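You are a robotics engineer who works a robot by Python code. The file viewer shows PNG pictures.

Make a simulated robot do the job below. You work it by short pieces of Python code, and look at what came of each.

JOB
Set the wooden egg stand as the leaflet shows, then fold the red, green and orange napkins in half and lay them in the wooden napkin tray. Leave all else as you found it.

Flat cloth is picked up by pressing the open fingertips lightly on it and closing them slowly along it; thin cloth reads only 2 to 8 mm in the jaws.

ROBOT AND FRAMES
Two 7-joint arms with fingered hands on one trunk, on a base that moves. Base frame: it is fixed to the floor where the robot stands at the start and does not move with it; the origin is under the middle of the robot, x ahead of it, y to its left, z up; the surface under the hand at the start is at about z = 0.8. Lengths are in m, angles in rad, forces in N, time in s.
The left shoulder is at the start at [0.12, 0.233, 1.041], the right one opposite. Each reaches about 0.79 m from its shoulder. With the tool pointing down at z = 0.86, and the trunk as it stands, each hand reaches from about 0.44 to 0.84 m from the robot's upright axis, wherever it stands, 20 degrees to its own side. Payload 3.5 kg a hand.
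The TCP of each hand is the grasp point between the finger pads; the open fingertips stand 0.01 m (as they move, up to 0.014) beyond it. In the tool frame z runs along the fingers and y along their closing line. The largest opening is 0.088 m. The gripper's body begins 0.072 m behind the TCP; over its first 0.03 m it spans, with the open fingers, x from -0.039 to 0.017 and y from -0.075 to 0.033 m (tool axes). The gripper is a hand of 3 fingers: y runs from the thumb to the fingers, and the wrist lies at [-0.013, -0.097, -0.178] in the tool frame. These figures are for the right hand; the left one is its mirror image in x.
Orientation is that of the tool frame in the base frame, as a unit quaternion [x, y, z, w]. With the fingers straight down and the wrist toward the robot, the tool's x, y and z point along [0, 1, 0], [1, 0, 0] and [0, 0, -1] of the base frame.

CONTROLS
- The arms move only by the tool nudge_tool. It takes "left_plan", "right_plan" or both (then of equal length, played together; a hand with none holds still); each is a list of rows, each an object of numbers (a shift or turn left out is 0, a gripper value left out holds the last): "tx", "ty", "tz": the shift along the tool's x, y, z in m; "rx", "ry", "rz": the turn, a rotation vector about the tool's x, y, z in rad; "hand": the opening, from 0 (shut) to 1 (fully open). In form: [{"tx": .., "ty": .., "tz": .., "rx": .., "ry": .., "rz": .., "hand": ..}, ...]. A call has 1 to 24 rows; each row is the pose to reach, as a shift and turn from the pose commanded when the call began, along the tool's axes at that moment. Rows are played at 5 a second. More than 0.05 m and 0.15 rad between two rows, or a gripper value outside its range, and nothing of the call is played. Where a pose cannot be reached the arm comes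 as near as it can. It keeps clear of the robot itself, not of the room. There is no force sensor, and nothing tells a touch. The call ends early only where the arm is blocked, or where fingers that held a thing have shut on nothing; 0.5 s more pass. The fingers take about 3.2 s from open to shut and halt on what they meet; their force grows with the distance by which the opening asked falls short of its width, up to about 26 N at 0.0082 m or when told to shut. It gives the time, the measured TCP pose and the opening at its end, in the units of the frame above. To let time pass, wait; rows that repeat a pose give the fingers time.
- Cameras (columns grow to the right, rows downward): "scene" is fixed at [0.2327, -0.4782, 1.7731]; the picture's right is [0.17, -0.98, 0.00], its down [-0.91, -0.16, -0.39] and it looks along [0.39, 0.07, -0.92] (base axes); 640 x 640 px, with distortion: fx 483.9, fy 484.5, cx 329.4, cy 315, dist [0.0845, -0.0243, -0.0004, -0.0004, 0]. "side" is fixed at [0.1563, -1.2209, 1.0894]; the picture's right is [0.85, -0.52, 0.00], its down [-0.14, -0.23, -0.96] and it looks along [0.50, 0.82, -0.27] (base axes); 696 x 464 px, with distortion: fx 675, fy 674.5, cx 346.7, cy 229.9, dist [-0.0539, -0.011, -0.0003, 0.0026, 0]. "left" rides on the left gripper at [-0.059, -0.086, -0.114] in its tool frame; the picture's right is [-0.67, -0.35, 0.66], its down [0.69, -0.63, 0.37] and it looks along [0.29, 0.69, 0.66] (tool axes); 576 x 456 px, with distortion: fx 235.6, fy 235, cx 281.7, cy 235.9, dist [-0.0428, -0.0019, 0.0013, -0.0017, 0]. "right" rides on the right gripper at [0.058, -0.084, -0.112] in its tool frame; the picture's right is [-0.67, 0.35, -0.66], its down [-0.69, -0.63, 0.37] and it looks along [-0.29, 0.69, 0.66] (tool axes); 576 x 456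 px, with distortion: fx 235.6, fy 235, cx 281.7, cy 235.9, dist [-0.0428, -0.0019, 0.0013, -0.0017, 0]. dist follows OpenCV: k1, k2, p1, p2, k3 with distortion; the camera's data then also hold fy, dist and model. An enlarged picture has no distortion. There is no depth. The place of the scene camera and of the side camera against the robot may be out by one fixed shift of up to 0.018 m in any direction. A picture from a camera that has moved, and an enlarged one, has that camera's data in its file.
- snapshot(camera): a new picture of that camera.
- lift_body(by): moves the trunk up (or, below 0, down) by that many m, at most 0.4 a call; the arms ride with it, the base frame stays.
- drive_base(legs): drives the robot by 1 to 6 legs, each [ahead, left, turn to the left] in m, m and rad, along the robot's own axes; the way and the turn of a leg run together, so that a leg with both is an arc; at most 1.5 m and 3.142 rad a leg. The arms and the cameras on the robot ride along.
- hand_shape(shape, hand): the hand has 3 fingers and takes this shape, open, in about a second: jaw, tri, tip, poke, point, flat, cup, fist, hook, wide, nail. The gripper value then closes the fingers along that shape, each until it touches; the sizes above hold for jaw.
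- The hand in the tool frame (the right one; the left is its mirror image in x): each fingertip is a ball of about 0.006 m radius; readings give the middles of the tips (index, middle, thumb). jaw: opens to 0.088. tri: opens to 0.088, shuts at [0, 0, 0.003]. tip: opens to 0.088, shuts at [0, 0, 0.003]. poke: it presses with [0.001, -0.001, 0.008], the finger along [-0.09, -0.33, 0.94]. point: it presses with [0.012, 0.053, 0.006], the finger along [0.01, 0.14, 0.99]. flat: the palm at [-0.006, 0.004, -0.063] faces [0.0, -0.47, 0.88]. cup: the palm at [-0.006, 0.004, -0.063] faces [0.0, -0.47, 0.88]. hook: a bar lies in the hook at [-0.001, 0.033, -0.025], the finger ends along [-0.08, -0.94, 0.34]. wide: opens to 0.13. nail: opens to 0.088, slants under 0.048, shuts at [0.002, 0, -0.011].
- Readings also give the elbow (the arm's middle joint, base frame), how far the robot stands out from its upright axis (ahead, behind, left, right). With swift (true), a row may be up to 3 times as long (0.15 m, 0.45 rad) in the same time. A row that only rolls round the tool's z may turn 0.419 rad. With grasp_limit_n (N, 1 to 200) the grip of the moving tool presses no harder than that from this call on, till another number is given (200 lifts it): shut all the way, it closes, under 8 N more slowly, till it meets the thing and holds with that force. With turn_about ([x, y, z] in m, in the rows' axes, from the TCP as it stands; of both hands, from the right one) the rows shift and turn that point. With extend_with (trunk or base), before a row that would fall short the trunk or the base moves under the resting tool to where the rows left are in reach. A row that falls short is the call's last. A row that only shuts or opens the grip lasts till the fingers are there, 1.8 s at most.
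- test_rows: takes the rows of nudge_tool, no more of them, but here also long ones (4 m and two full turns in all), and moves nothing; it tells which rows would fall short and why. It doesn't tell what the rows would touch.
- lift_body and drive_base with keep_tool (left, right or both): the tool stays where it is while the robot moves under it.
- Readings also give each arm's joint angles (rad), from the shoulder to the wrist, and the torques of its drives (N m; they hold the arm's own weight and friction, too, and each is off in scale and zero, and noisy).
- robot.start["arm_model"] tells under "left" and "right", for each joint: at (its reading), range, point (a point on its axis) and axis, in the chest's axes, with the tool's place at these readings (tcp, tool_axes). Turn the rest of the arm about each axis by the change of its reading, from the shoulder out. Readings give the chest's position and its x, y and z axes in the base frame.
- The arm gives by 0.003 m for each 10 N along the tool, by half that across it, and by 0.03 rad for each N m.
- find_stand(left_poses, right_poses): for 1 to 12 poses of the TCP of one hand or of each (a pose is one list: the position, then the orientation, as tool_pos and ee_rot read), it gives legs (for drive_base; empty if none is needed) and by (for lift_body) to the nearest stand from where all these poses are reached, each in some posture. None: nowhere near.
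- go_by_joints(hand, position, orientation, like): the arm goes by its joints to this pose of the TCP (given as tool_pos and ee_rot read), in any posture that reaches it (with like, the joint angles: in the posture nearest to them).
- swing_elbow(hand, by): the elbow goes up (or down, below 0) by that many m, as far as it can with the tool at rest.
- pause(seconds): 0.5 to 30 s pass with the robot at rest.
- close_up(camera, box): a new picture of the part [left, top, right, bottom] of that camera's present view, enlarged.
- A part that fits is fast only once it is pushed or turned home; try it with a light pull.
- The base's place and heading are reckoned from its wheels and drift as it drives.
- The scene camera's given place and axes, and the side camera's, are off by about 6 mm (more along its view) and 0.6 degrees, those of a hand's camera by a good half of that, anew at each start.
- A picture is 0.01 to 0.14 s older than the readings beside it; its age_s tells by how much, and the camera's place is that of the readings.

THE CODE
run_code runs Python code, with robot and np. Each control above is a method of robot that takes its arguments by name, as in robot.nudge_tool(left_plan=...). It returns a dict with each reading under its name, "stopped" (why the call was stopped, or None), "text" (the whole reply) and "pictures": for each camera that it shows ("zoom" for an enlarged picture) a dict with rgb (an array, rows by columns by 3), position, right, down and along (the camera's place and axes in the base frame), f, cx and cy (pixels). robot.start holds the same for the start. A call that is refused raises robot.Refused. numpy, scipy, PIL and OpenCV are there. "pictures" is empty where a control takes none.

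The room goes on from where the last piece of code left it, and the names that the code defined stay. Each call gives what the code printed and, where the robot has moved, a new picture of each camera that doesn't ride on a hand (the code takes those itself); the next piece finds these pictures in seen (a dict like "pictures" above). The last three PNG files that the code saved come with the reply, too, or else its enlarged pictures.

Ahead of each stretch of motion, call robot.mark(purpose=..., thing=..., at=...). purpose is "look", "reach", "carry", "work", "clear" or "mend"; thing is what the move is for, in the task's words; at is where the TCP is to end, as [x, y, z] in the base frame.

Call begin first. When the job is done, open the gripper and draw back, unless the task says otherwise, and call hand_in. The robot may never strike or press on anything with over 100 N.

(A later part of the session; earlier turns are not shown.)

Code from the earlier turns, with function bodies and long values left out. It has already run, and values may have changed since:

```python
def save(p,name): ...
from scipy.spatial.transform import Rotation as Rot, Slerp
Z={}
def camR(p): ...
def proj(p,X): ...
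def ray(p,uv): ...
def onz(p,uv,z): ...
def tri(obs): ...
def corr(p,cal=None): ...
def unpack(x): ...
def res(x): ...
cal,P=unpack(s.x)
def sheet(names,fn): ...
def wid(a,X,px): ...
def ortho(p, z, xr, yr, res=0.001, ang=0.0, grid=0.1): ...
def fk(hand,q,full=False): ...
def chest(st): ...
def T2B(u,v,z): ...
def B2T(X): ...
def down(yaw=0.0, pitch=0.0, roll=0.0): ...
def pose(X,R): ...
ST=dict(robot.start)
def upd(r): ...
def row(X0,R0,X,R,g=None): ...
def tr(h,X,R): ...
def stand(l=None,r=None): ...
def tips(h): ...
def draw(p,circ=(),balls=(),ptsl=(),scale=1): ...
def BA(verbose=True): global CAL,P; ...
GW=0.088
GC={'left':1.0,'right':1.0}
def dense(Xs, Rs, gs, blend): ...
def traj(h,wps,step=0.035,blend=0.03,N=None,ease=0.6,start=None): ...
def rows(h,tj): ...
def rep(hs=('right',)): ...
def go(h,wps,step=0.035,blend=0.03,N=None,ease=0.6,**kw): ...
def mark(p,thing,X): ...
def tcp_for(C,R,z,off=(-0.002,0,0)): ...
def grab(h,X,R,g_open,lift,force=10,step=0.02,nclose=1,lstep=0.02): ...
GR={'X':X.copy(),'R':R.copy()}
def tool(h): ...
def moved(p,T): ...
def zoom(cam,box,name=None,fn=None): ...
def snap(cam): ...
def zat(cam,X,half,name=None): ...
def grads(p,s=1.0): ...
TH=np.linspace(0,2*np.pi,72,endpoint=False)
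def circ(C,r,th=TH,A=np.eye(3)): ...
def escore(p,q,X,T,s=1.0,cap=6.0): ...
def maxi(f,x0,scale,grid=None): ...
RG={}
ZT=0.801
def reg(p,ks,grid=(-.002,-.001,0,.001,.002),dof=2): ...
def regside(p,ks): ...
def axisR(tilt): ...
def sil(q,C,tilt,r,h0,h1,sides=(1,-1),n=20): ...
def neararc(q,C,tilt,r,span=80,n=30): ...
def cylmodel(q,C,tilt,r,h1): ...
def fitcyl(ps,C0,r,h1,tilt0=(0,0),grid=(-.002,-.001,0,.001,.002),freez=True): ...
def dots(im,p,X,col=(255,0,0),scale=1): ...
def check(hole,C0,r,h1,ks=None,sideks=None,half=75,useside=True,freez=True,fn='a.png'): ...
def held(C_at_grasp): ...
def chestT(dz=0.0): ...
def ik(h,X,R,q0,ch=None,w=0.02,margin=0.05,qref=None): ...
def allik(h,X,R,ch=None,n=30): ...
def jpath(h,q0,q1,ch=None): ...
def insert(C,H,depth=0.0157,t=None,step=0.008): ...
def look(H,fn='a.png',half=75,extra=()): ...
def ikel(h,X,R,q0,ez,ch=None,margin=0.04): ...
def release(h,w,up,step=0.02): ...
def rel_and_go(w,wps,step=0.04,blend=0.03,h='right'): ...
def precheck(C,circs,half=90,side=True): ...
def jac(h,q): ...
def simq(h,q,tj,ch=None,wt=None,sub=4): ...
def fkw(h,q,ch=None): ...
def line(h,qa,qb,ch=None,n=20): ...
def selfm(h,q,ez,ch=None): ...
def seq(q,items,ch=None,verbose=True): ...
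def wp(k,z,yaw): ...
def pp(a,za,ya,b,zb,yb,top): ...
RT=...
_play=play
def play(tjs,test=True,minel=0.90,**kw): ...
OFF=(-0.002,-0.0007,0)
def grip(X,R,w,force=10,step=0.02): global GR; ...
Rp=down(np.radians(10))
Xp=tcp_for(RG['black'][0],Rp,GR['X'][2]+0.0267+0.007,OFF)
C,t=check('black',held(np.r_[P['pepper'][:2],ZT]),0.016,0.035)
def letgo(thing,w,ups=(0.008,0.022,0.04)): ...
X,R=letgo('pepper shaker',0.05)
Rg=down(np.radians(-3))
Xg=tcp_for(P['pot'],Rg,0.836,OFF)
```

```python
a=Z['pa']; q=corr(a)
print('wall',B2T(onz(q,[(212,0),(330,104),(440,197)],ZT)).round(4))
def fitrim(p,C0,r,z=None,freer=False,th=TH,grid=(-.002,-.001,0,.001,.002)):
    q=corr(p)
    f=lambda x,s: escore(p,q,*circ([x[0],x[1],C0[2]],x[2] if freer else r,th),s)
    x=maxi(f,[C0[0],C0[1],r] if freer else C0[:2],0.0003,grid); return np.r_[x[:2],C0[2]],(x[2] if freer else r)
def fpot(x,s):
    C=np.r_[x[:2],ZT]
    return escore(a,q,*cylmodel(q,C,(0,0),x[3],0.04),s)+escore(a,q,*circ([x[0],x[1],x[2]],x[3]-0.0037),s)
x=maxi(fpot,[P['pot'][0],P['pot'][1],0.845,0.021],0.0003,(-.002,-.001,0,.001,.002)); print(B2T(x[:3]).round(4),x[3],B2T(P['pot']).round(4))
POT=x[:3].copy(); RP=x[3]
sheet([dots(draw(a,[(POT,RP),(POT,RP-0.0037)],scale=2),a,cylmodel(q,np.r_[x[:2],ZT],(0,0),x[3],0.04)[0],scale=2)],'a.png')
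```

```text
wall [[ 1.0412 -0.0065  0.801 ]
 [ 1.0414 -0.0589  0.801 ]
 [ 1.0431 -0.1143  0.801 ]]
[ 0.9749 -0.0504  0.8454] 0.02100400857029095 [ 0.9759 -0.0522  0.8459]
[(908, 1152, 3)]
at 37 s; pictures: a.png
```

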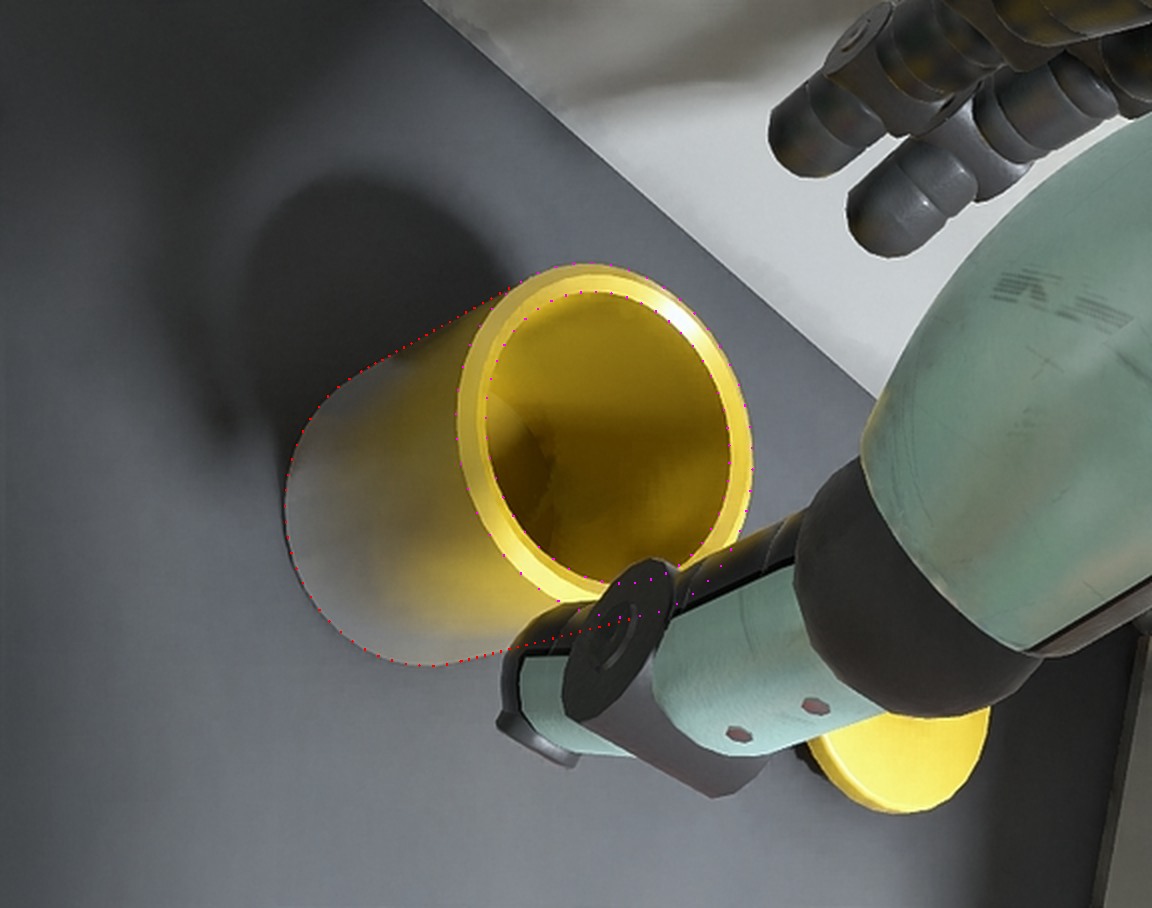

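```python
Xg=tcp_for(POT,Rg,0.836,OFF)
grip(Xg,Rg,0.058)
assert 0.03<ST['right_gripper_width']<0.045
Rp=down(np.radians(3)); Xp=tcp_for(RG['yellow'][0]+T2B(-0.0008,0.001,0),Rp,GR['X'][2]+0.0267+0.008,OFF)
mark('carry','yellow pot',Xp-[0,0,0.023])
X=GR['X']
go('right',[(np.r_[X[:2],0.895],Rg),(np.r_[Xp[:2],0.897]+T2B(0.01,-0.005,0),Rp),(Xp,Rp)],step=0.035,blend=0.03)
C,t=check('yellow',held(np.r_[POT[:2],ZT]),0.021,0.025,half=85)
```

```text
right uvz [ 0.9759 -0.0485  0.836 ] yaw -2.9 tilt [-0.004  0.001 -1.   ] w 0.0367 q [ 1.82  1.4  -1.02  1.08  1.66 -1.51  1.04] elbow [ 0.62  -0.175  0.951]
stopped None t 39.3
[[0.0047, 0.023, 0.0029], [-0.0101, 0.0231, 0.0029], [-0.0001, -0.0258, 0.0019]]
right uvz [0.7993 0.0219 0.8702] yaw 2.7 tilt [ 0.004  0.002 -1.   ] w 0.0346 q [ 1.86  1.7  -0.99  1.96  1.87 -1.78  1.65] elbow [ 0.564 -0.243  0.985]
stopped None t 41.9
cam shifts [-0.0008  0.0008  0.    ] [-0.0004  0.     -0.0001]
foot-hole uvz [0.0002 0.0016 0.0065] tilt deg [-0.3 -1.3]
[(454, 576, 3), (460, 696, 3)]
at 42 s; pictures: scene, side, a.png
```

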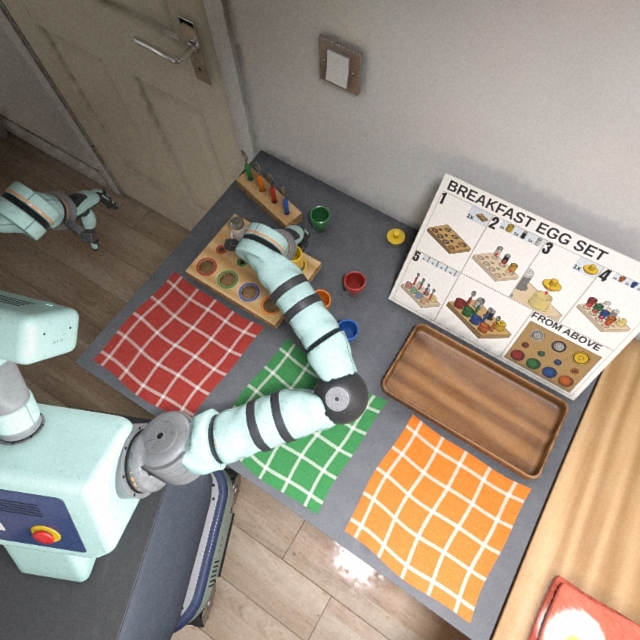

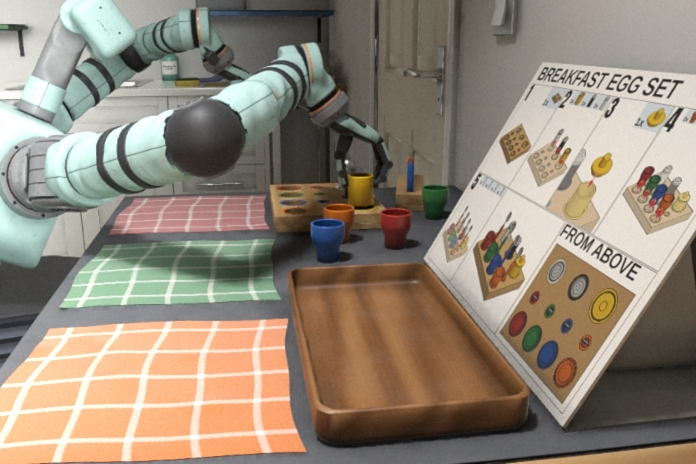

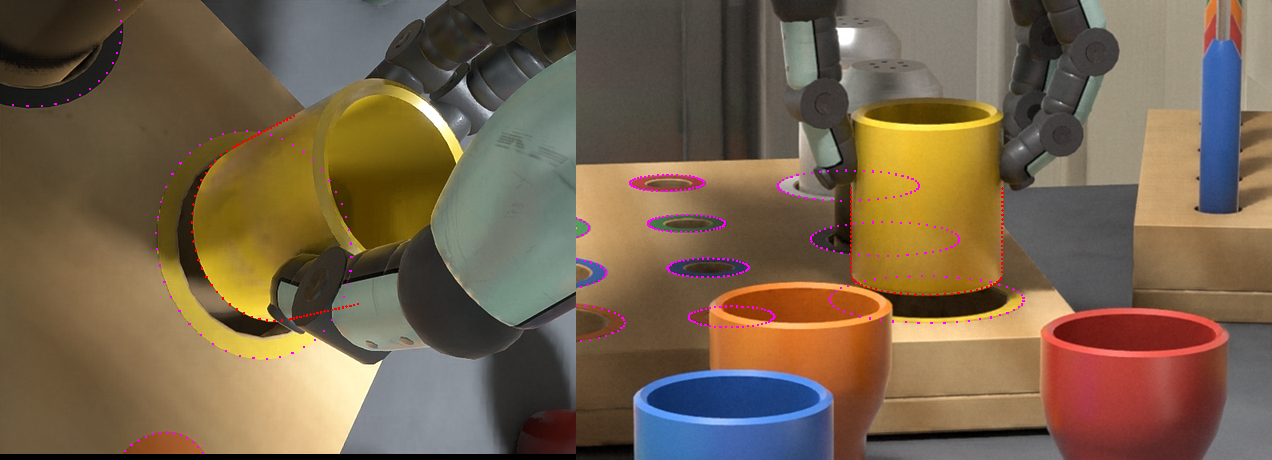

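```python
insert(C,RG['yellow'][0],depth=0.016)
look(RG['yellow'][0],extra=[(RG['yellow'][0]+[0,0,0.0445-0.016],0.021)])
```

```text
right uvz [0.7992 0.0199 0.8483] yaw 2.7 tilt [ 0.004  0.002 -1.   ] w 0.0344 q [ 1.8   1.72 -1.    1.99  1.81 -1.7   1.64] elbow [ 0.561 -0.247  0.981]
stopped None t 43.3
[(454, 576, 3), (460, 696, 3)]
at 43 s; pictures: scene, side, a.png
```

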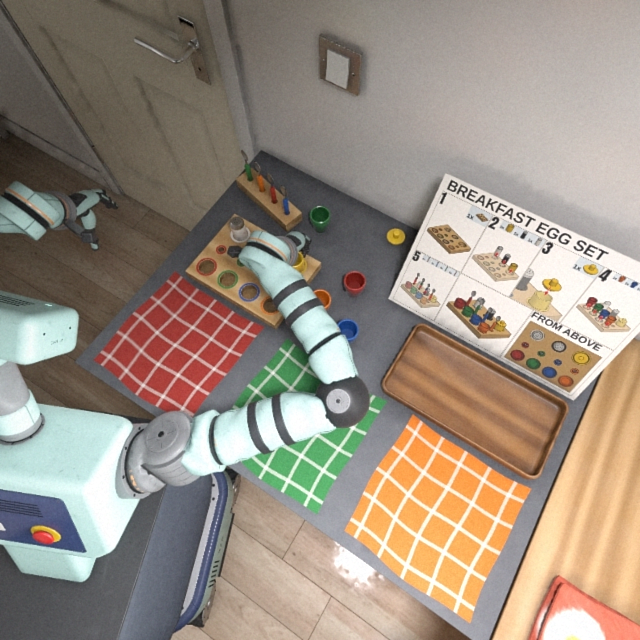

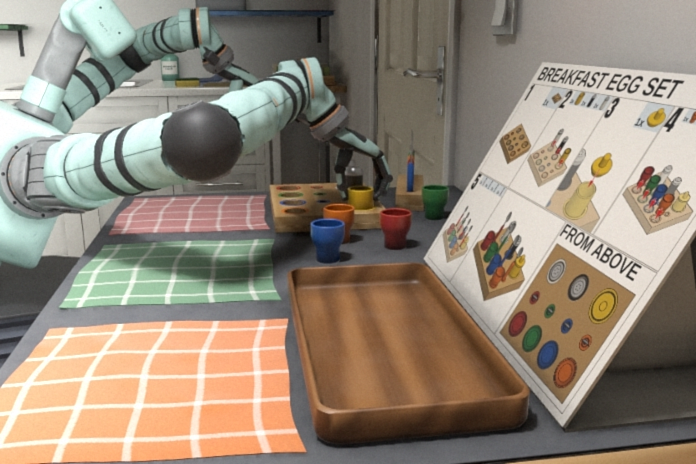

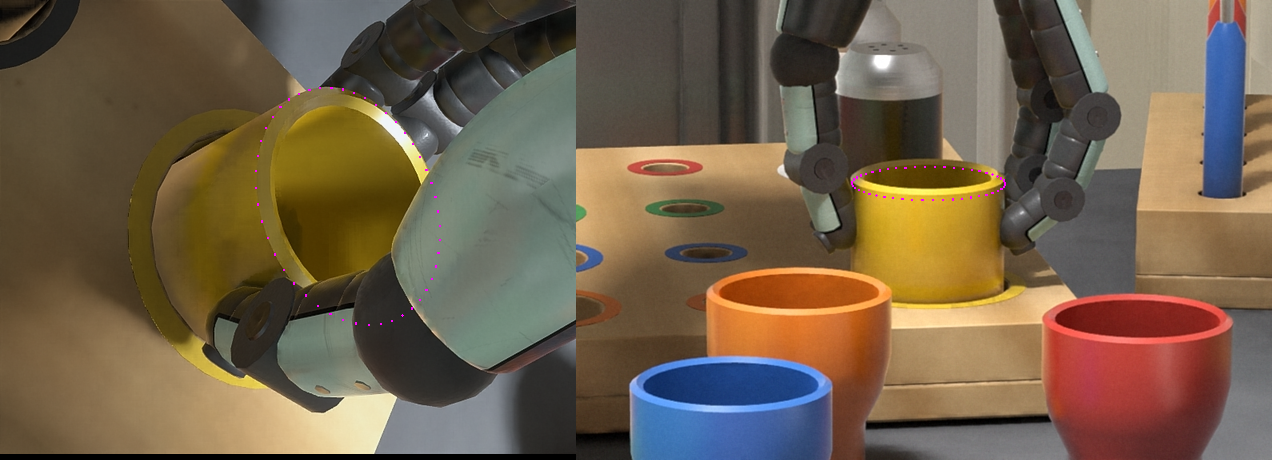

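```python
X,R=letgo('yellow pot',0.058,(0.008,0.02,0.035))
LID=P['knob']+T2B(-0.001,0.0015,0)
Rg=down(np.radians(-25),np.radians(6)); Xg=tcp_for(LID,Rg,0.822,OFF)
mark('reach','yellow lid',Xg)
go('right',[(T2B(0.84,-0.03,0.895),None,0.045),(Xg+T2B(-0.025,0,0.055),Rg,0.027),(Xg+T2B(-0.006,0,0.028),Rg,0.027)],step=0.035,blend=0.04)
a=zat('right',LID-[0,0,0.008],65); Z['pa']=a; b=zat('scene',LID,54)
bR=[(t,0.006) for t in tips('right')]
sheet([draw(a,[(LID,0.007),(np.r_[LID[:2],0.81],0.021)],bR,scale=2),draw(b,[(LID,0.007)],bR)],'a.png')
```

```text
right uvz [0.7988 0.0198 0.8824] yaw 2.7 tilt [ 0.001  0.002 -1.   ] w 0.0585 q [ 1.87  1.7  -0.97  1.94  1.91 -1.81  1.64] elbow [ 0.564 -0.243  0.987]
stopped None t 45.5
right uvz [ 0.9923 -0.1283  0.8516] yaw -25.1 tilt [ 0.095 -0.047 -0.994] w 0.0276 q [ 1.85  1.45 -1.07  1.03  1.48 -1.56  1.35] elbow [ 0.614 -0.186  0.957]
stopped None t 48.2
[(908, 1152, 3), (640, 640, 3)]
at 48 s; pictures: scene, side, a.png
```

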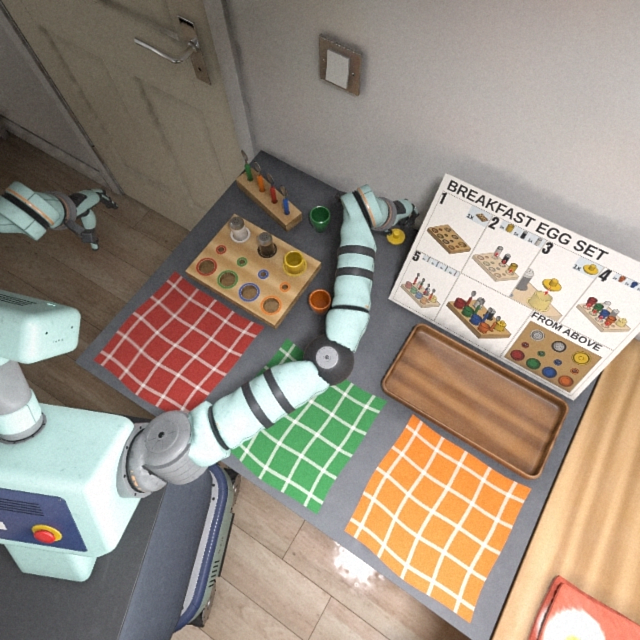

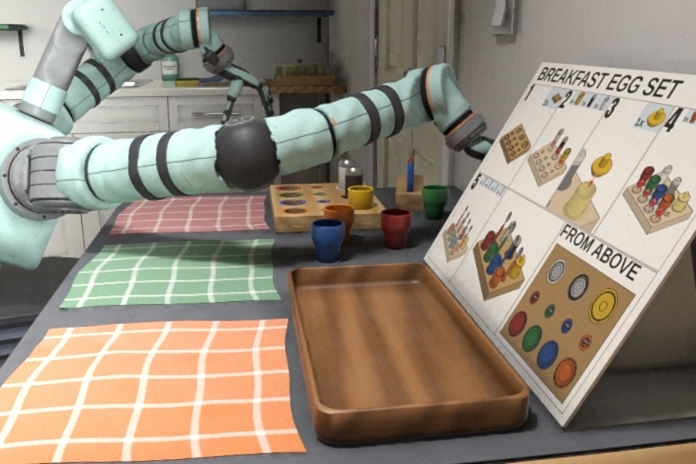

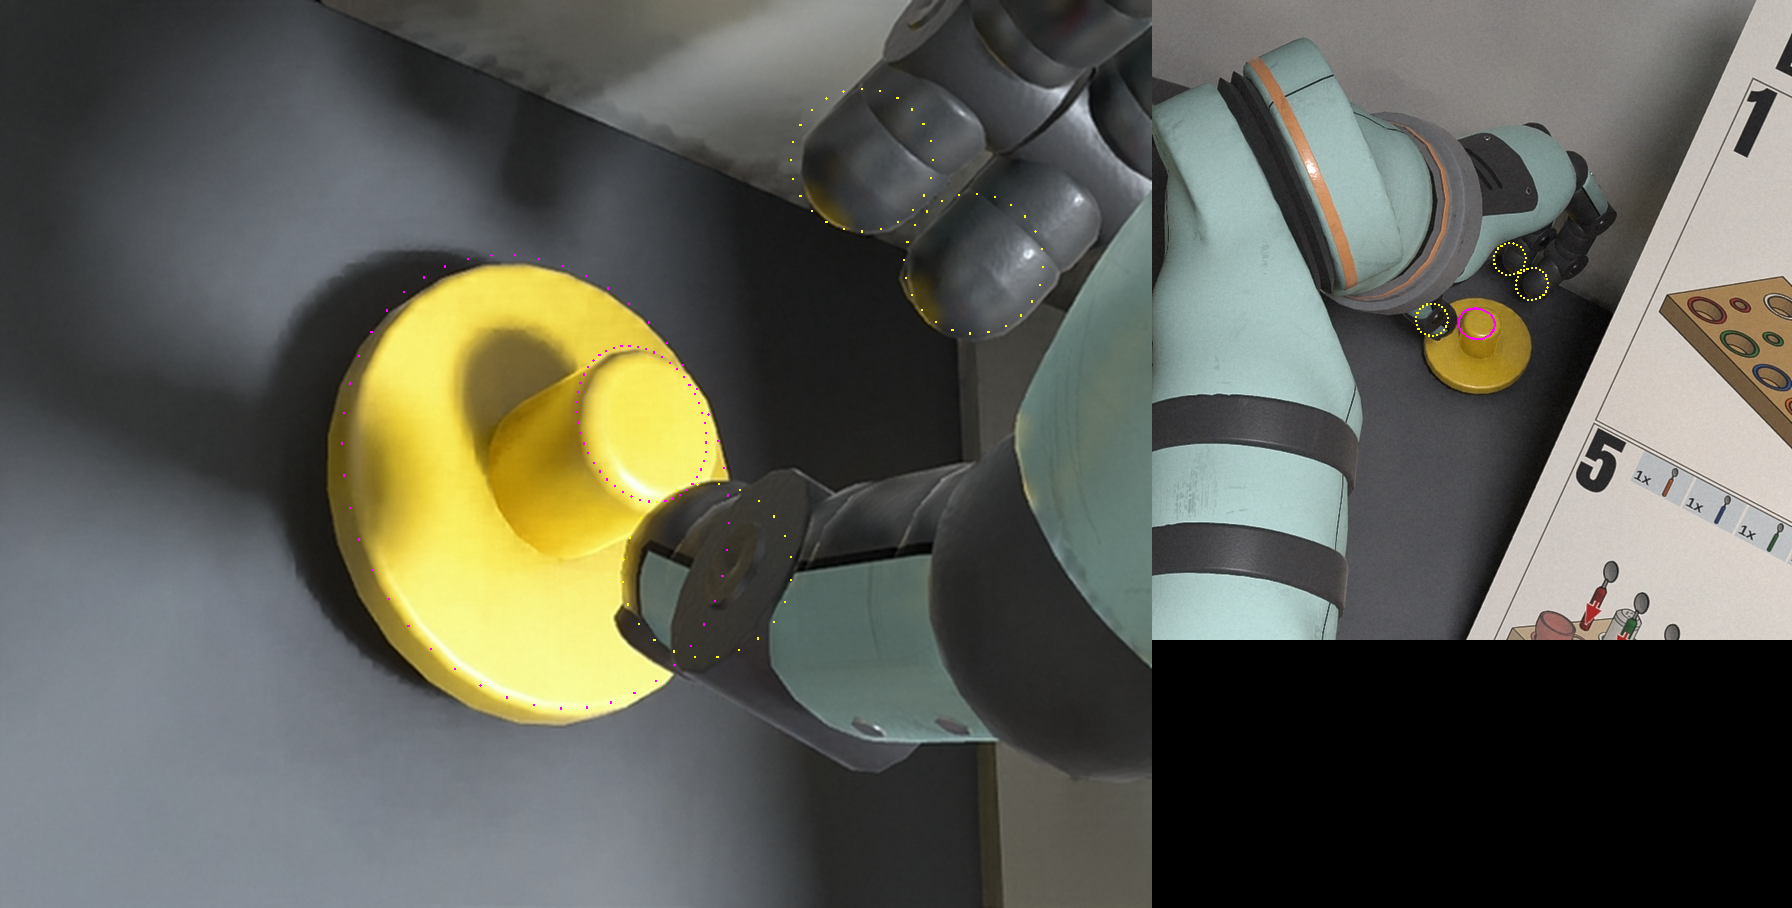

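```python
LID=LID+T2B(0.0002,-0.0006,0)
Xg=tcp_for(LID,Rg,0.822,(-0.002,0,0.003))
grip(Xg,Rg,0.025,force=8,step=0.015)
a=zat('right',LID-[0,0,0.008],65); b=zat('scene',LID,54)
bR=[(t,0.006) for t in tips('right')]; print(B2T(tips('right')).round(4))
sheet([draw(a,[(LID,0.007),(np.r_[LID[:2],0.81],0.021)],bR),draw(b,[(LID,0.007)],bR)],'a.png')
```

```text
right uvz [ 0.9975 -0.1291  0.8219] yaw -25.0 tilt [ 0.097 -0.048 -0.994] w 0.0116 q [ 1.79  1.44 -1.08  1.03  1.45 -1.49  1.36] elbow [ 0.615 -0.187  0.945]
stopped None t 50.7
[[0.0053, 0.0049, 0.0026], [-0.0103, 0.0147, 0.0029], [0.0009, -0.0054, 0.0007]]
[[ 1.0044 -0.1265  0.8198]
 [ 1.0067 -0.1447  0.8206]
 [ 0.9931 -0.126   0.8206]]
[(454, 576, 3), (640, 640, 3)]
at 51 s; pictures: scene, side, a.png
```

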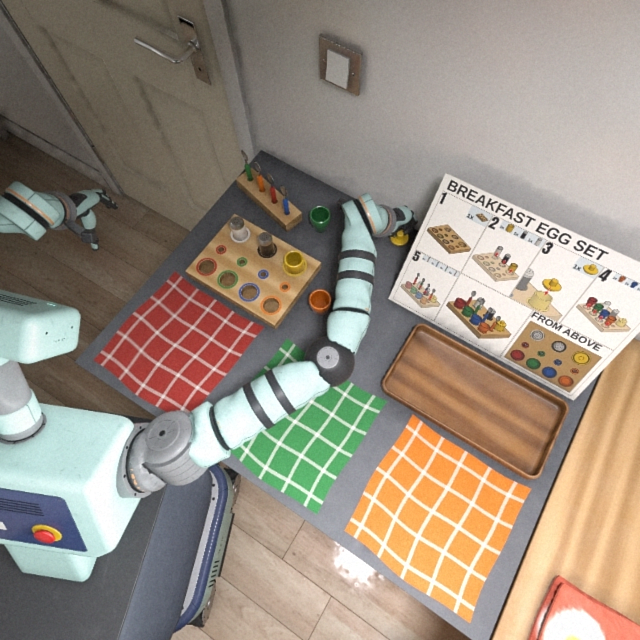

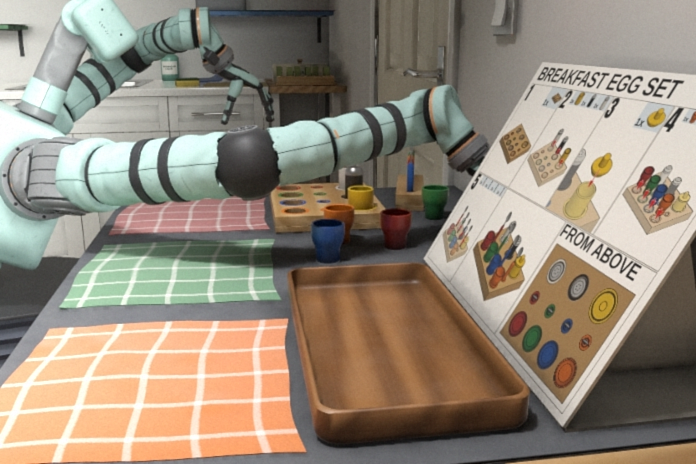

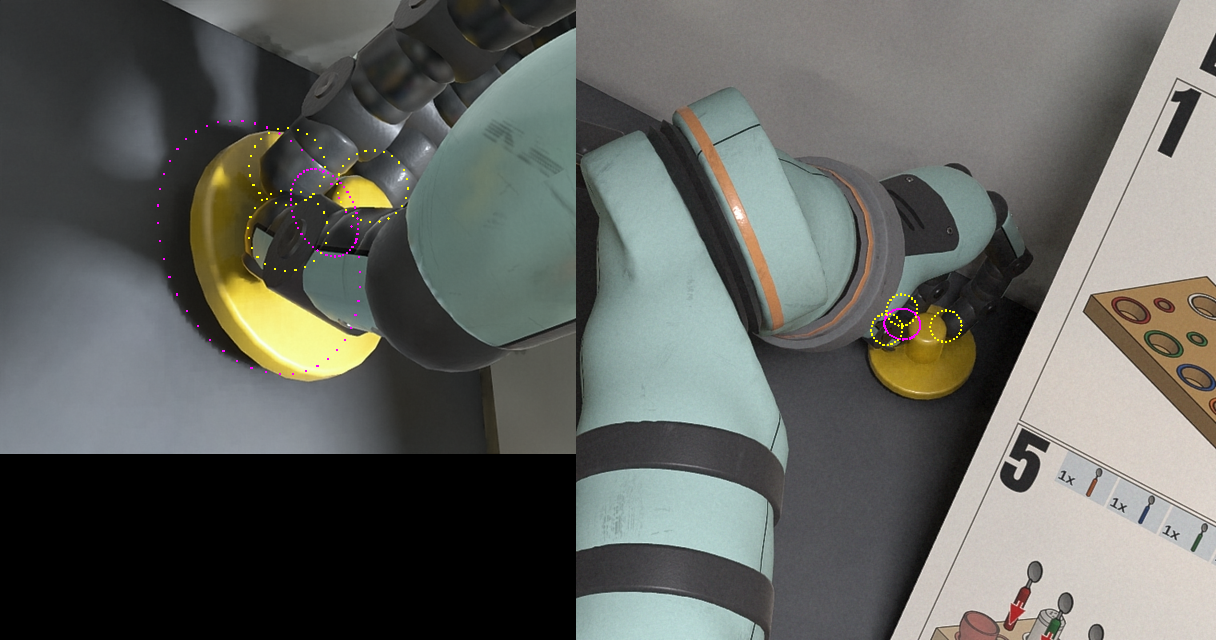

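```python
X,R=tool('right')
mark('mend','yellow lid',X+T2B(-0.03,0,0.035))
GC['right']=0.03/GW
play({'right':[(X,R,0.03/GW),(X+[0,0,0.008],R,0.03/GW),(X+T2B(-0.004,0,0.022),R,0.03/GW),(X+T2B(-0.018,0,0.033),R,0.03/GW),(X+T2B(-0.03,0,0.035),R,0.03/GW)]})
r=upd(robot.hand_shape(shape='tip',hand='right')); GC['right']=1.0; print(ST['right_fingertips'],ST['right_gripper_width'],ST['stopped'])
a=zat('right',LID-[0,0,0.008],65); Z['pa']=a; b=zat('scene',LID,54); c=zat('right',tool('right')[0],170)
bR=[(t,0.006) for t in tips('right')]
sheet([draw(a,[(LID,0.007),(np.r_[LID[:2],0.81],0.021)],bR),draw(b,[(LID,0.007)],bR),draw(c,[],bR)],'a.png')
```

```text
right uvz [ 0.9673 -0.1287  0.8562] yaw -25.0 tilt [ 0.1   -0.048 -0.994] w 0.0317 q [ 1.81  1.54 -1.05  1.21  1.52 -1.62  1.46] elbow [ 0.598 -0.21   0.961]
stopped None t 53.2
[[0.0006, 0.0488, 0.0016], [-0.0083, -0.0038, -0.0382], [0.0001, -0.0502, 0.0016]] 0.0775 None
[(454, 576, 3), (640, 640, 3), (454, 576, 3)]
at 58 s; pictures: scene, side, a.png
```

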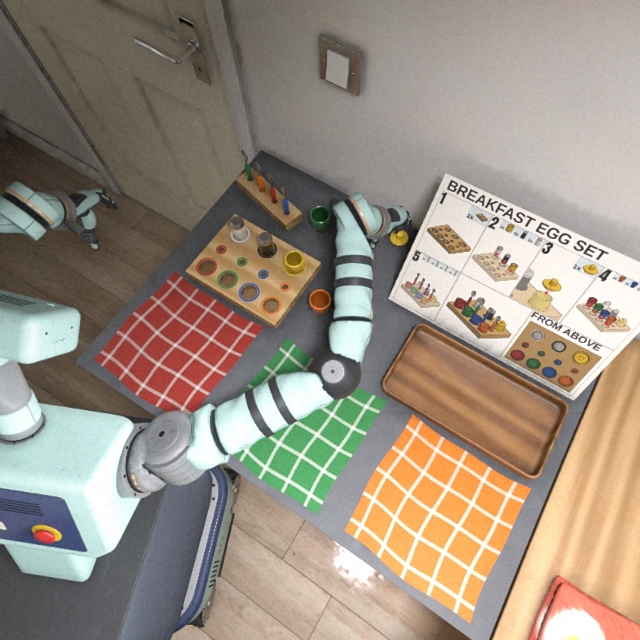

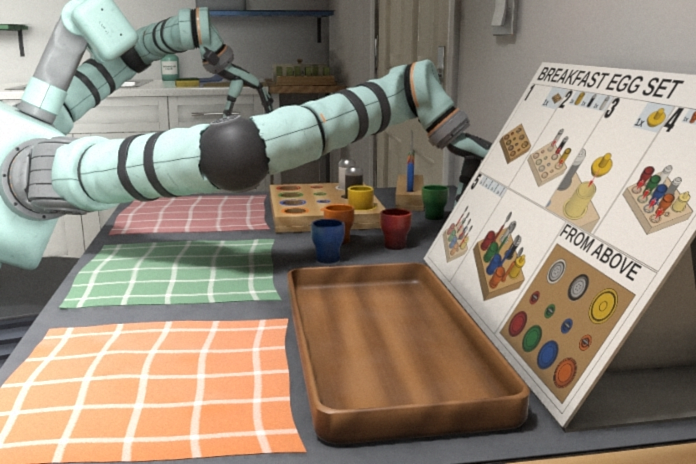

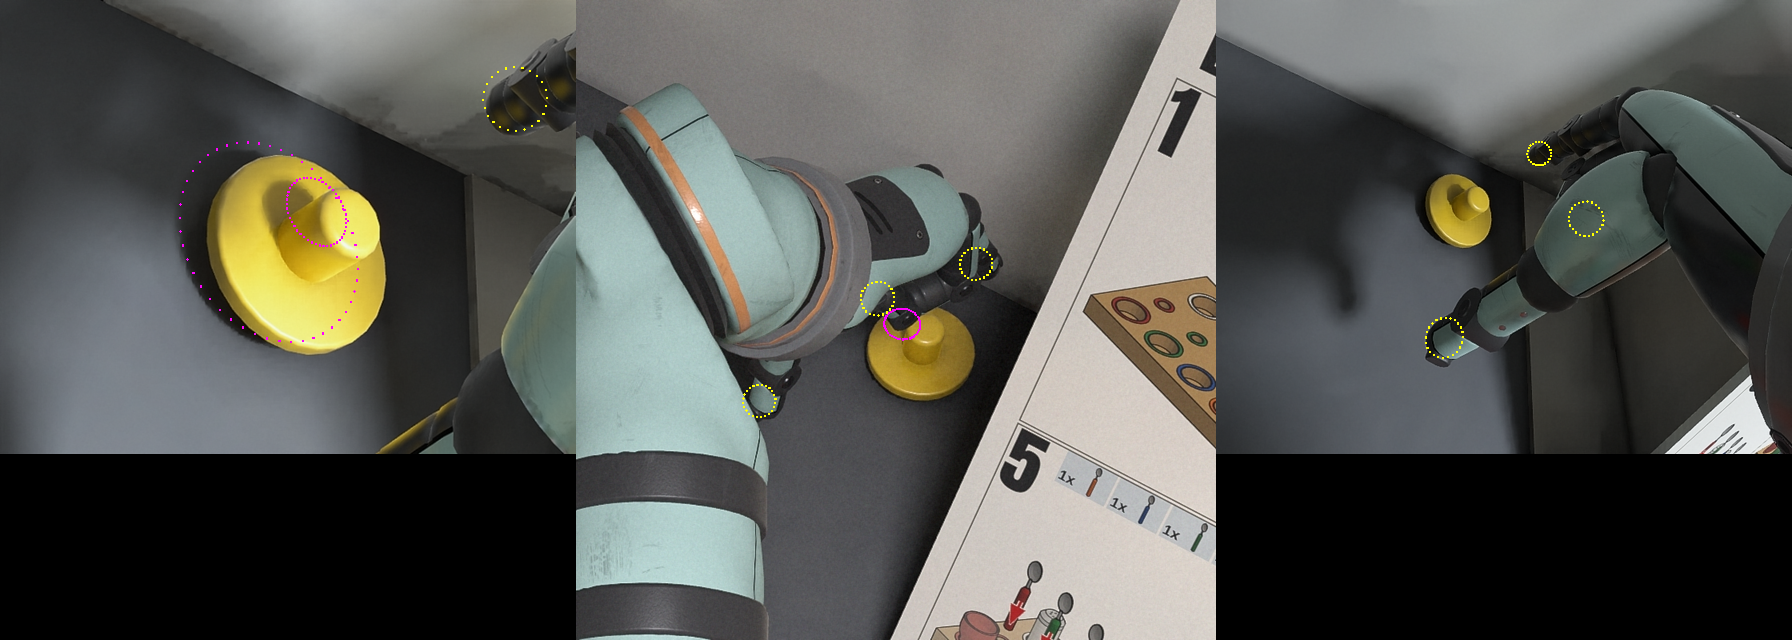

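```python
a=Z['pa']; q=corr(a)
k0=onz(q,(350,222),0.8235)[0]; print(B2T(k0))
def lidmodel(q,C,t=(0,0)):
    # C: centre of the disc's top face
    A=axisR(t); up=A[:,2]
    w=A.T@(q['position']-C); t0=np.arctan2(w[1],w[0])
    parts=[neararc(q,C-up*0.0035,t,0.021,75),circ(C-up*0.0003,0.0208,t0+np.pi+np.radians(np.linspace(-75,75,30)),A),sil(q,C,t,0.007,0.002,0.013,n=8),circ(C+up*0.0137,0.0067,t0+np.pi+np.radians(np.linspace(-70,70,12)),A),neararc(q,C,t,0.007,70,12)]
    return np.vstack([p[0] for p in parts]),np.vstack([p[1] for p in parts])
x=maxi(lambda x,s:escore(a,q,*lidmodel(q,x),s),np.r_[k0[:2],0.81],0.0003,(-.002,-.001,0,.001,.002)); print(B2T(x).round(4))
LID=np.r_[x[:2],x[2]+0.014]
sheet([dots(draw(a,scale=2),a,lidmodel(q,x)[0],scale=2)],'b.png')
Xg=tcp_for(LID,Rg,0.8215,(0,0,0.002))
mark('reach','yellow lid',Xg)
X,R=tool('right'); GC['right']=0.3
play({'right':[(X,Rg,0.5)]+traj('right',[(Xg+T2B(-0.012,0,0.028),Rg,0.3*GW),(Xg+T2B(-0.003,0,0.02),Rg,0.3*GW)],N=5)})
print(ST['right_fingertips'])
a=zat('right',LID-[0,0,0.008],65); Z['pa']=a; bR=[(t,0.006) for t in tips('right')]
sheet([dots(draw(a,[],bR,scale=2),a,lidmodel(corr(a),x)[0],scale=2)],'a.png')
```

```text
[ 0.99727497 -0.13885277  0.8235    ]
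[ 0.9966 -0.1379  0.8108]
[(908, 1152, 3)]
right uvz [ 0.9932 -0.1378  0.842 ] yaw -25.0 tilt [ 0.093 -0.044 -0.995] w 0.0276 q [ 1.81  1.46 -1.04  1.03  1.48 -1.53  1.33] elbow [ 0.612 -0.19   0.951]
stopped None t 60.6
[[0.0014, 0.0164, 0.0026], [-0.0074, -0.0026, -0.0415], [0.0, -0.0196, 0.0026]]
[(908, 1152, 3)]
at 61 s; pictures: scene, side, b.png, a.png
```

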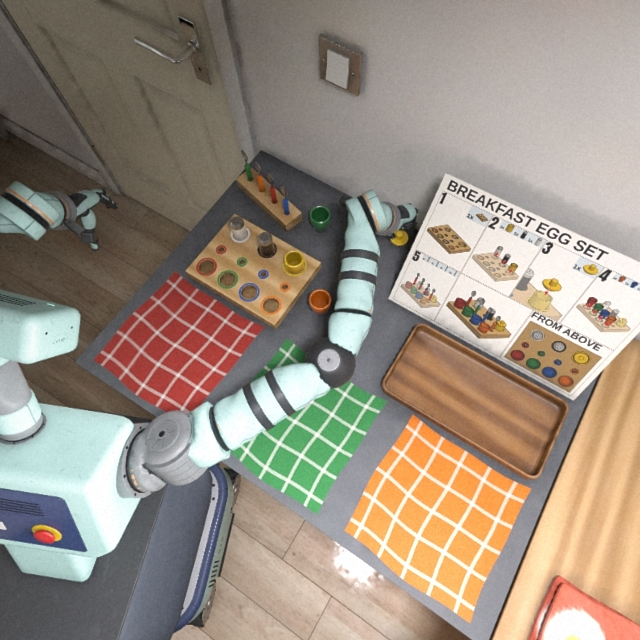

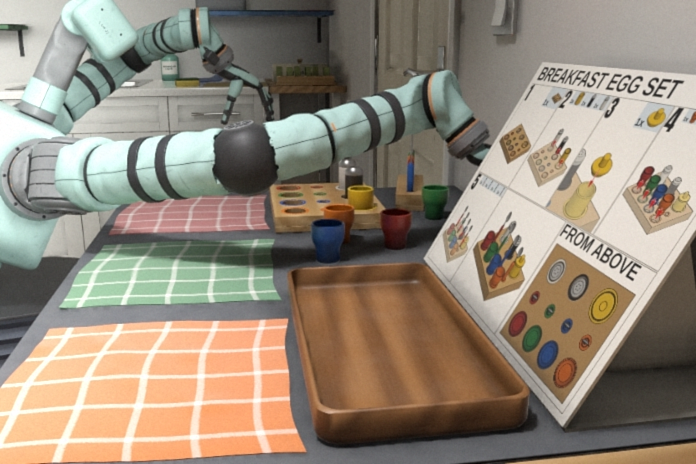

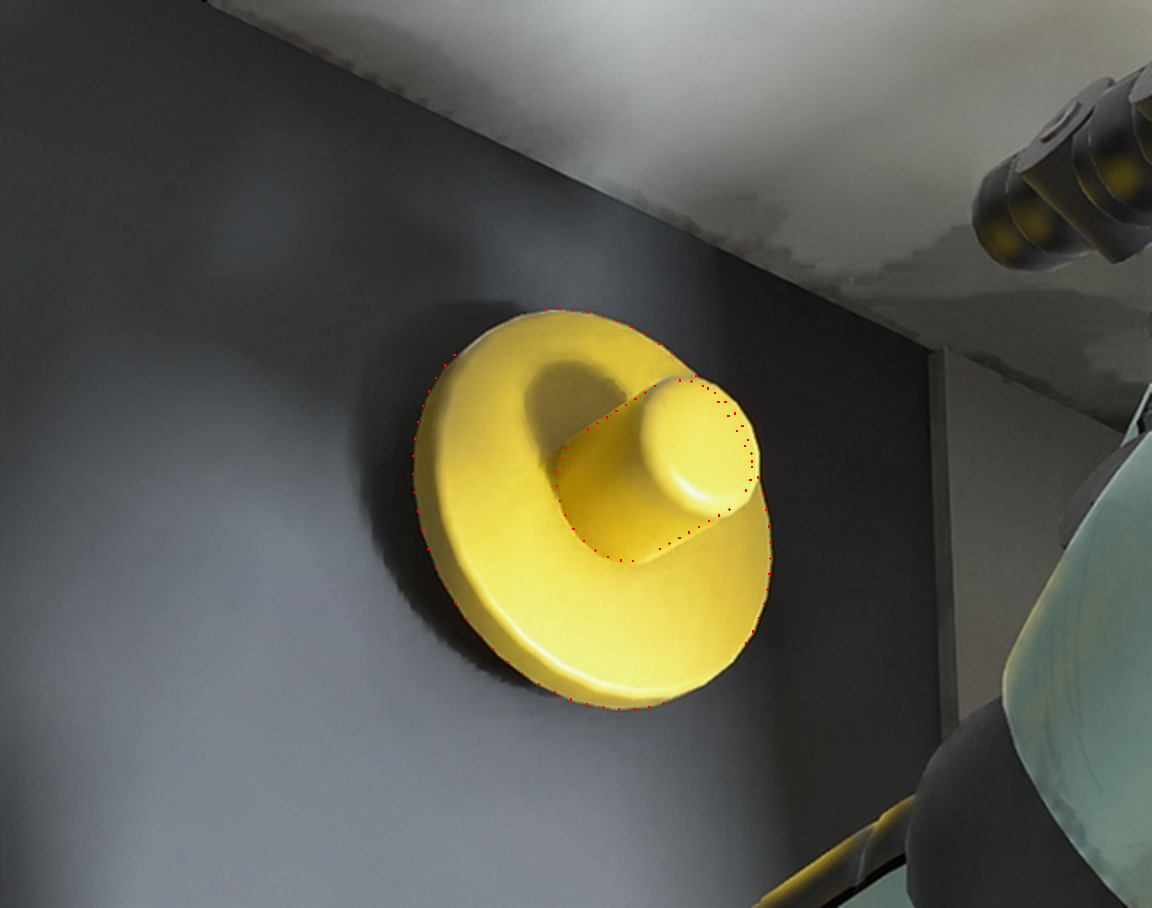

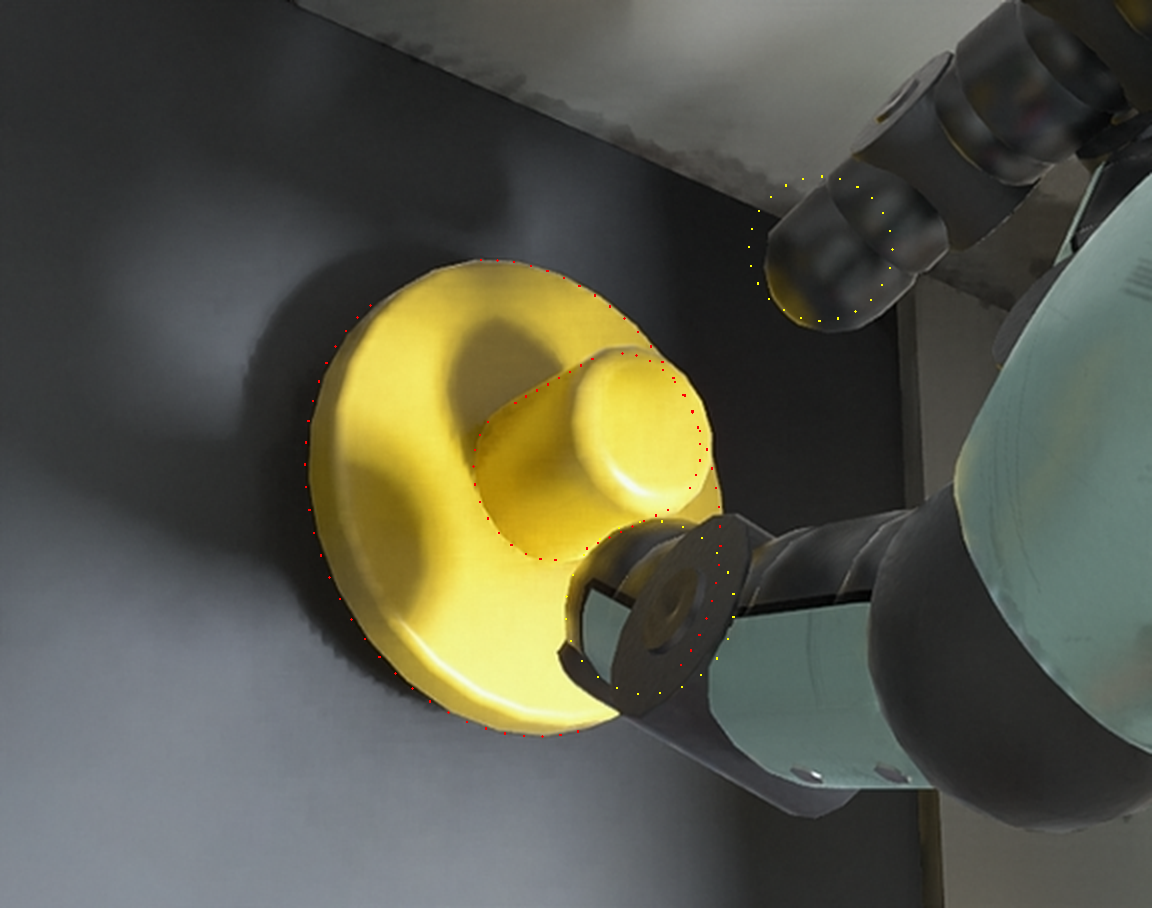

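```python
Xg=tcp_for(LID,Rg,0.8222,(0.0002,-0.0005,0.002))
grip(Xg,Rg,0.3*GW,force=8,step=0.012)
def lidfit(C0,t0=(0,0),ps=None):
    qs=[corr(p) for p in ps]
    x=maxi(lambda x,s:sum(escore(p,q,*lidmodel(q,x[:3],x[3:]),s) for p,q in zip(ps,qs)),np.r_[C0,t0],[.0003]*3+[.01]*2,(-.002,-.001,0,.001,.002))
    return x[:3],x[3:]
a=zat('right',LID-[0,0,0.008],65); b=zat('scene',LID,54); bR=[(t,0.006) for t in tips('right')]
LC=LID-[0,0,0.014]
sheet([dots(draw(a,[],bR),a,lidmodel(corr(a),LC)[0]),dots(draw(b,[],bR),b,lidmodel(corr(b),LC)[0])],'a.png')
```

```text
right uvz [ 0.9972 -0.1381  0.8219] yaw -25.0 tilt [ 0.093 -0.044 -0.995] w 0.0148 q [ 1.81  1.46 -1.11  1.03  1.48 -1.46  1.33] elbow [ 0.612 -0.19   0.948]
stopped None t 62.9
[[0.0, 0.0119, 0.0038], [-0.0075, -0.0021, -0.0443], [0.0005, -0.0109, 0.0022]]
[(454, 576, 3), (640, 640, 3)]
at 63 s; pictures: scene, side, a.png
```

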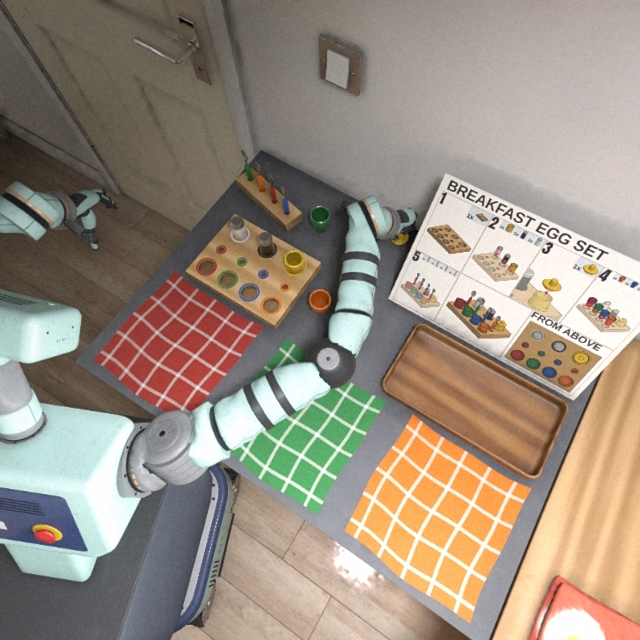

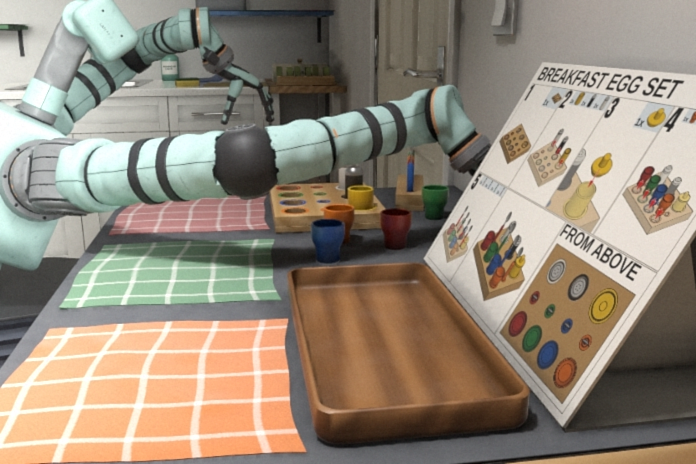

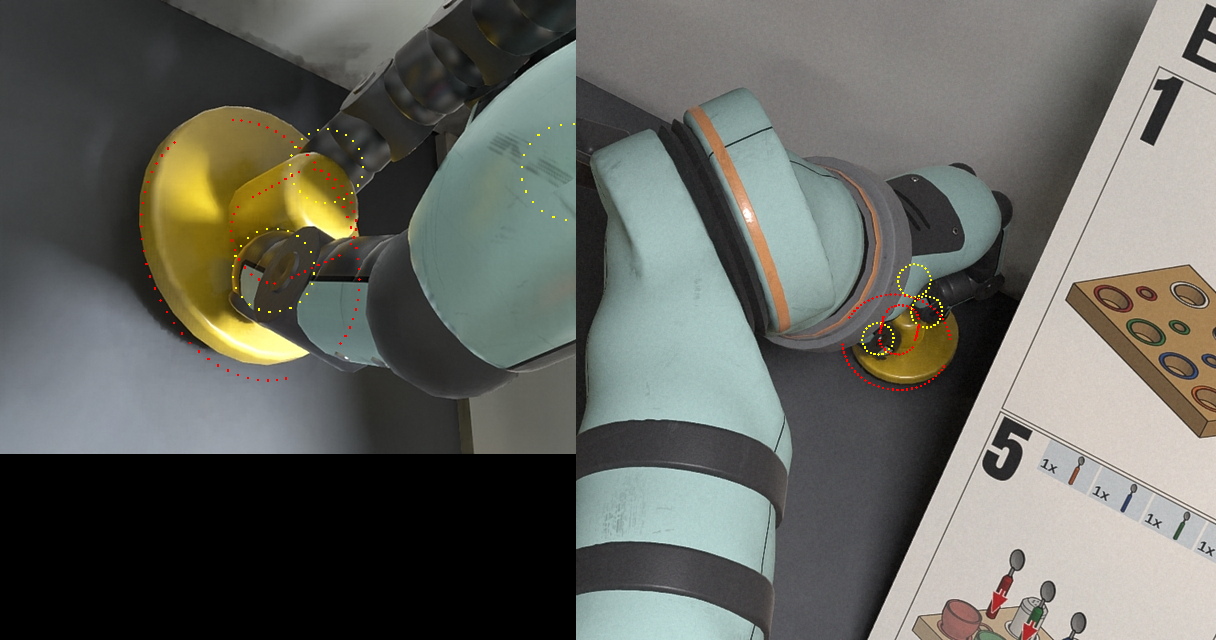

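```python
Rp=Rot.from_euler('z',np.radians(15)).as_matrix()@GR['R']
H=RG['yellow'][0]
Xp=np.r_[H[:2],0.887]+T2B(-0.001,0.001,0)
mark('carry','yellow lid',Xp-[0,0,0.015])
X=GR['X']
go('right',[(X+T2B(-0.004,0,0.035),None),(X+T2B(-0.05,0.035,0.075),None),(Xp+T2B(0.01,-0.008,0.012),Rp),(Xp,Rp)],step=0.035,blend=0.03)
print(ST['right_fingertips'])
def lidcheck(C0):
    a=zat('right',C0-[0,0,0.01],75); b=zat('side',C0-[0,0,0.01],58)
    a,da=reg(a,['yellow','black']); b,db=regside(b,['sblue','sgreen','sred']); print(B2T(da).round(4),B2T(db).round(4))
    C,t=lidfit(C0,ps=[a,b]); print('lid',B2T(C-H).round(4),np.degrees(B2T(np.r_[t,0])[:2]).round(1))
    sheet([dots(draw(p,[(H+[0,0,0.029],0.021)],scale=2),p,lidmodel(corr(p),C,t)[0],scale=2) for p in (a,b)],'a.png'); Z['ca'],Z['cb']=a,b
    return C,t
C,t=lidcheck(held(LC))
```

```text
right uvz [0.797  0.0178 0.8867] yaw -9.6 tilt [ 0.107 -0.016 -0.994] w 0.0118 q [ 1.98  1.68 -1.07  2.02  1.85 -1.99  2.  ] elbow [ 0.568 -0.235  0.991]
stopped None t 65.7
[[0.0012, 0.0107, 0.0027], [-0.0071, -0.0025, -0.049], [0.0005, -0.0109, 0.0022]]
[-0.0011  0.0008  0.    ] [-0.0002 -0.     -0.0001]
lid [0.     0.0006 0.0474] [-2.5  1.1]
[(908, 1152, 3), (920, 1392, 3)]
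at 66 s; pictures: scene, side
```

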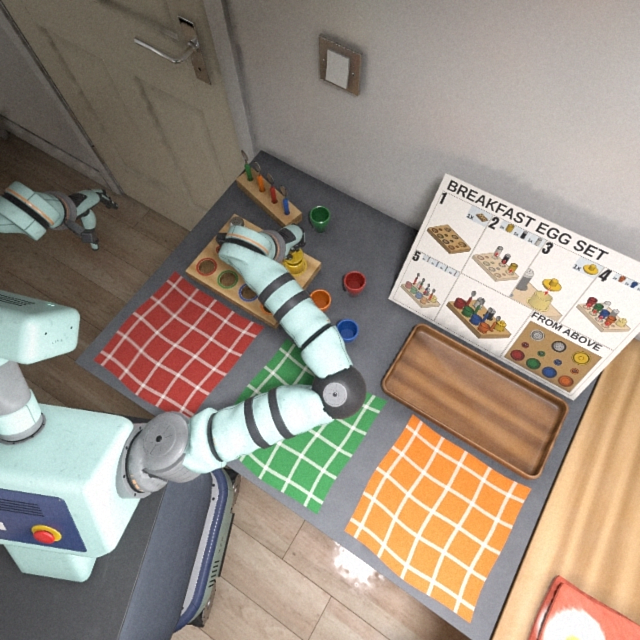

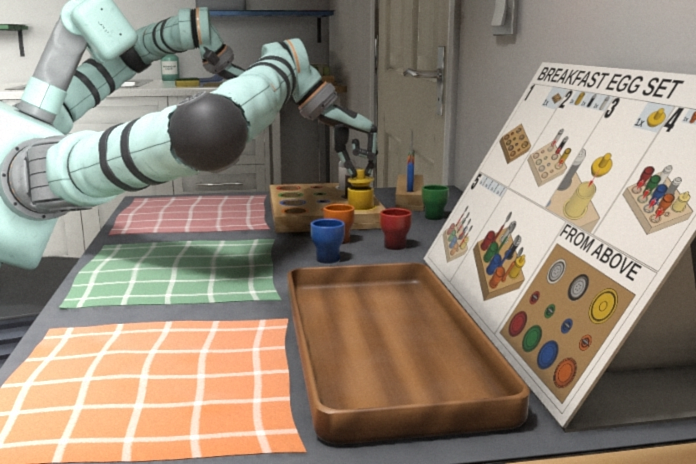

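```python
a,b=Z['ca'],Z['cb']; qa,qb=corr(a),corr(b)
def fp(x,s):
    C_=np.r_[x[:2],x[2]]
    X1,T1=sil(qb,C_,(0,0),0.021,-0.022,-0.002); X2,T2=neararc(qb,C_,(0,0),0.0205,80); X3,T3=sil(qa,C_,(0,0),0.021,-0.025,-0.003,sides=(-1,)); X4,T4=neararc(qa,C_,(0,0),0.0174,50)
    return escore(b,qb,np.vstack([X1,X2]),np.vstack([T1,T2]),s)+escore(a,qa,np.vstack([X3,X4]),np.vstack([T3,T4]),s)
x=maxi(fp,H+[0,0,0.029],0.0003,(-.001,0,.001)); print(B2T(x-H).round(4)); PT=x
sheet([dots(draw(p,[(PT,0.021),(PT,0.0174,(0,255,255))]),p,lidmodel(corr(p),C,t)[0]) for p in (a,b)],'a.png')
```

```text
[-0.0002 -0.0003  0.03  ]
[(454, 576, 3), (460, 696, 3)]
at 66 s; pictures: a.png
```

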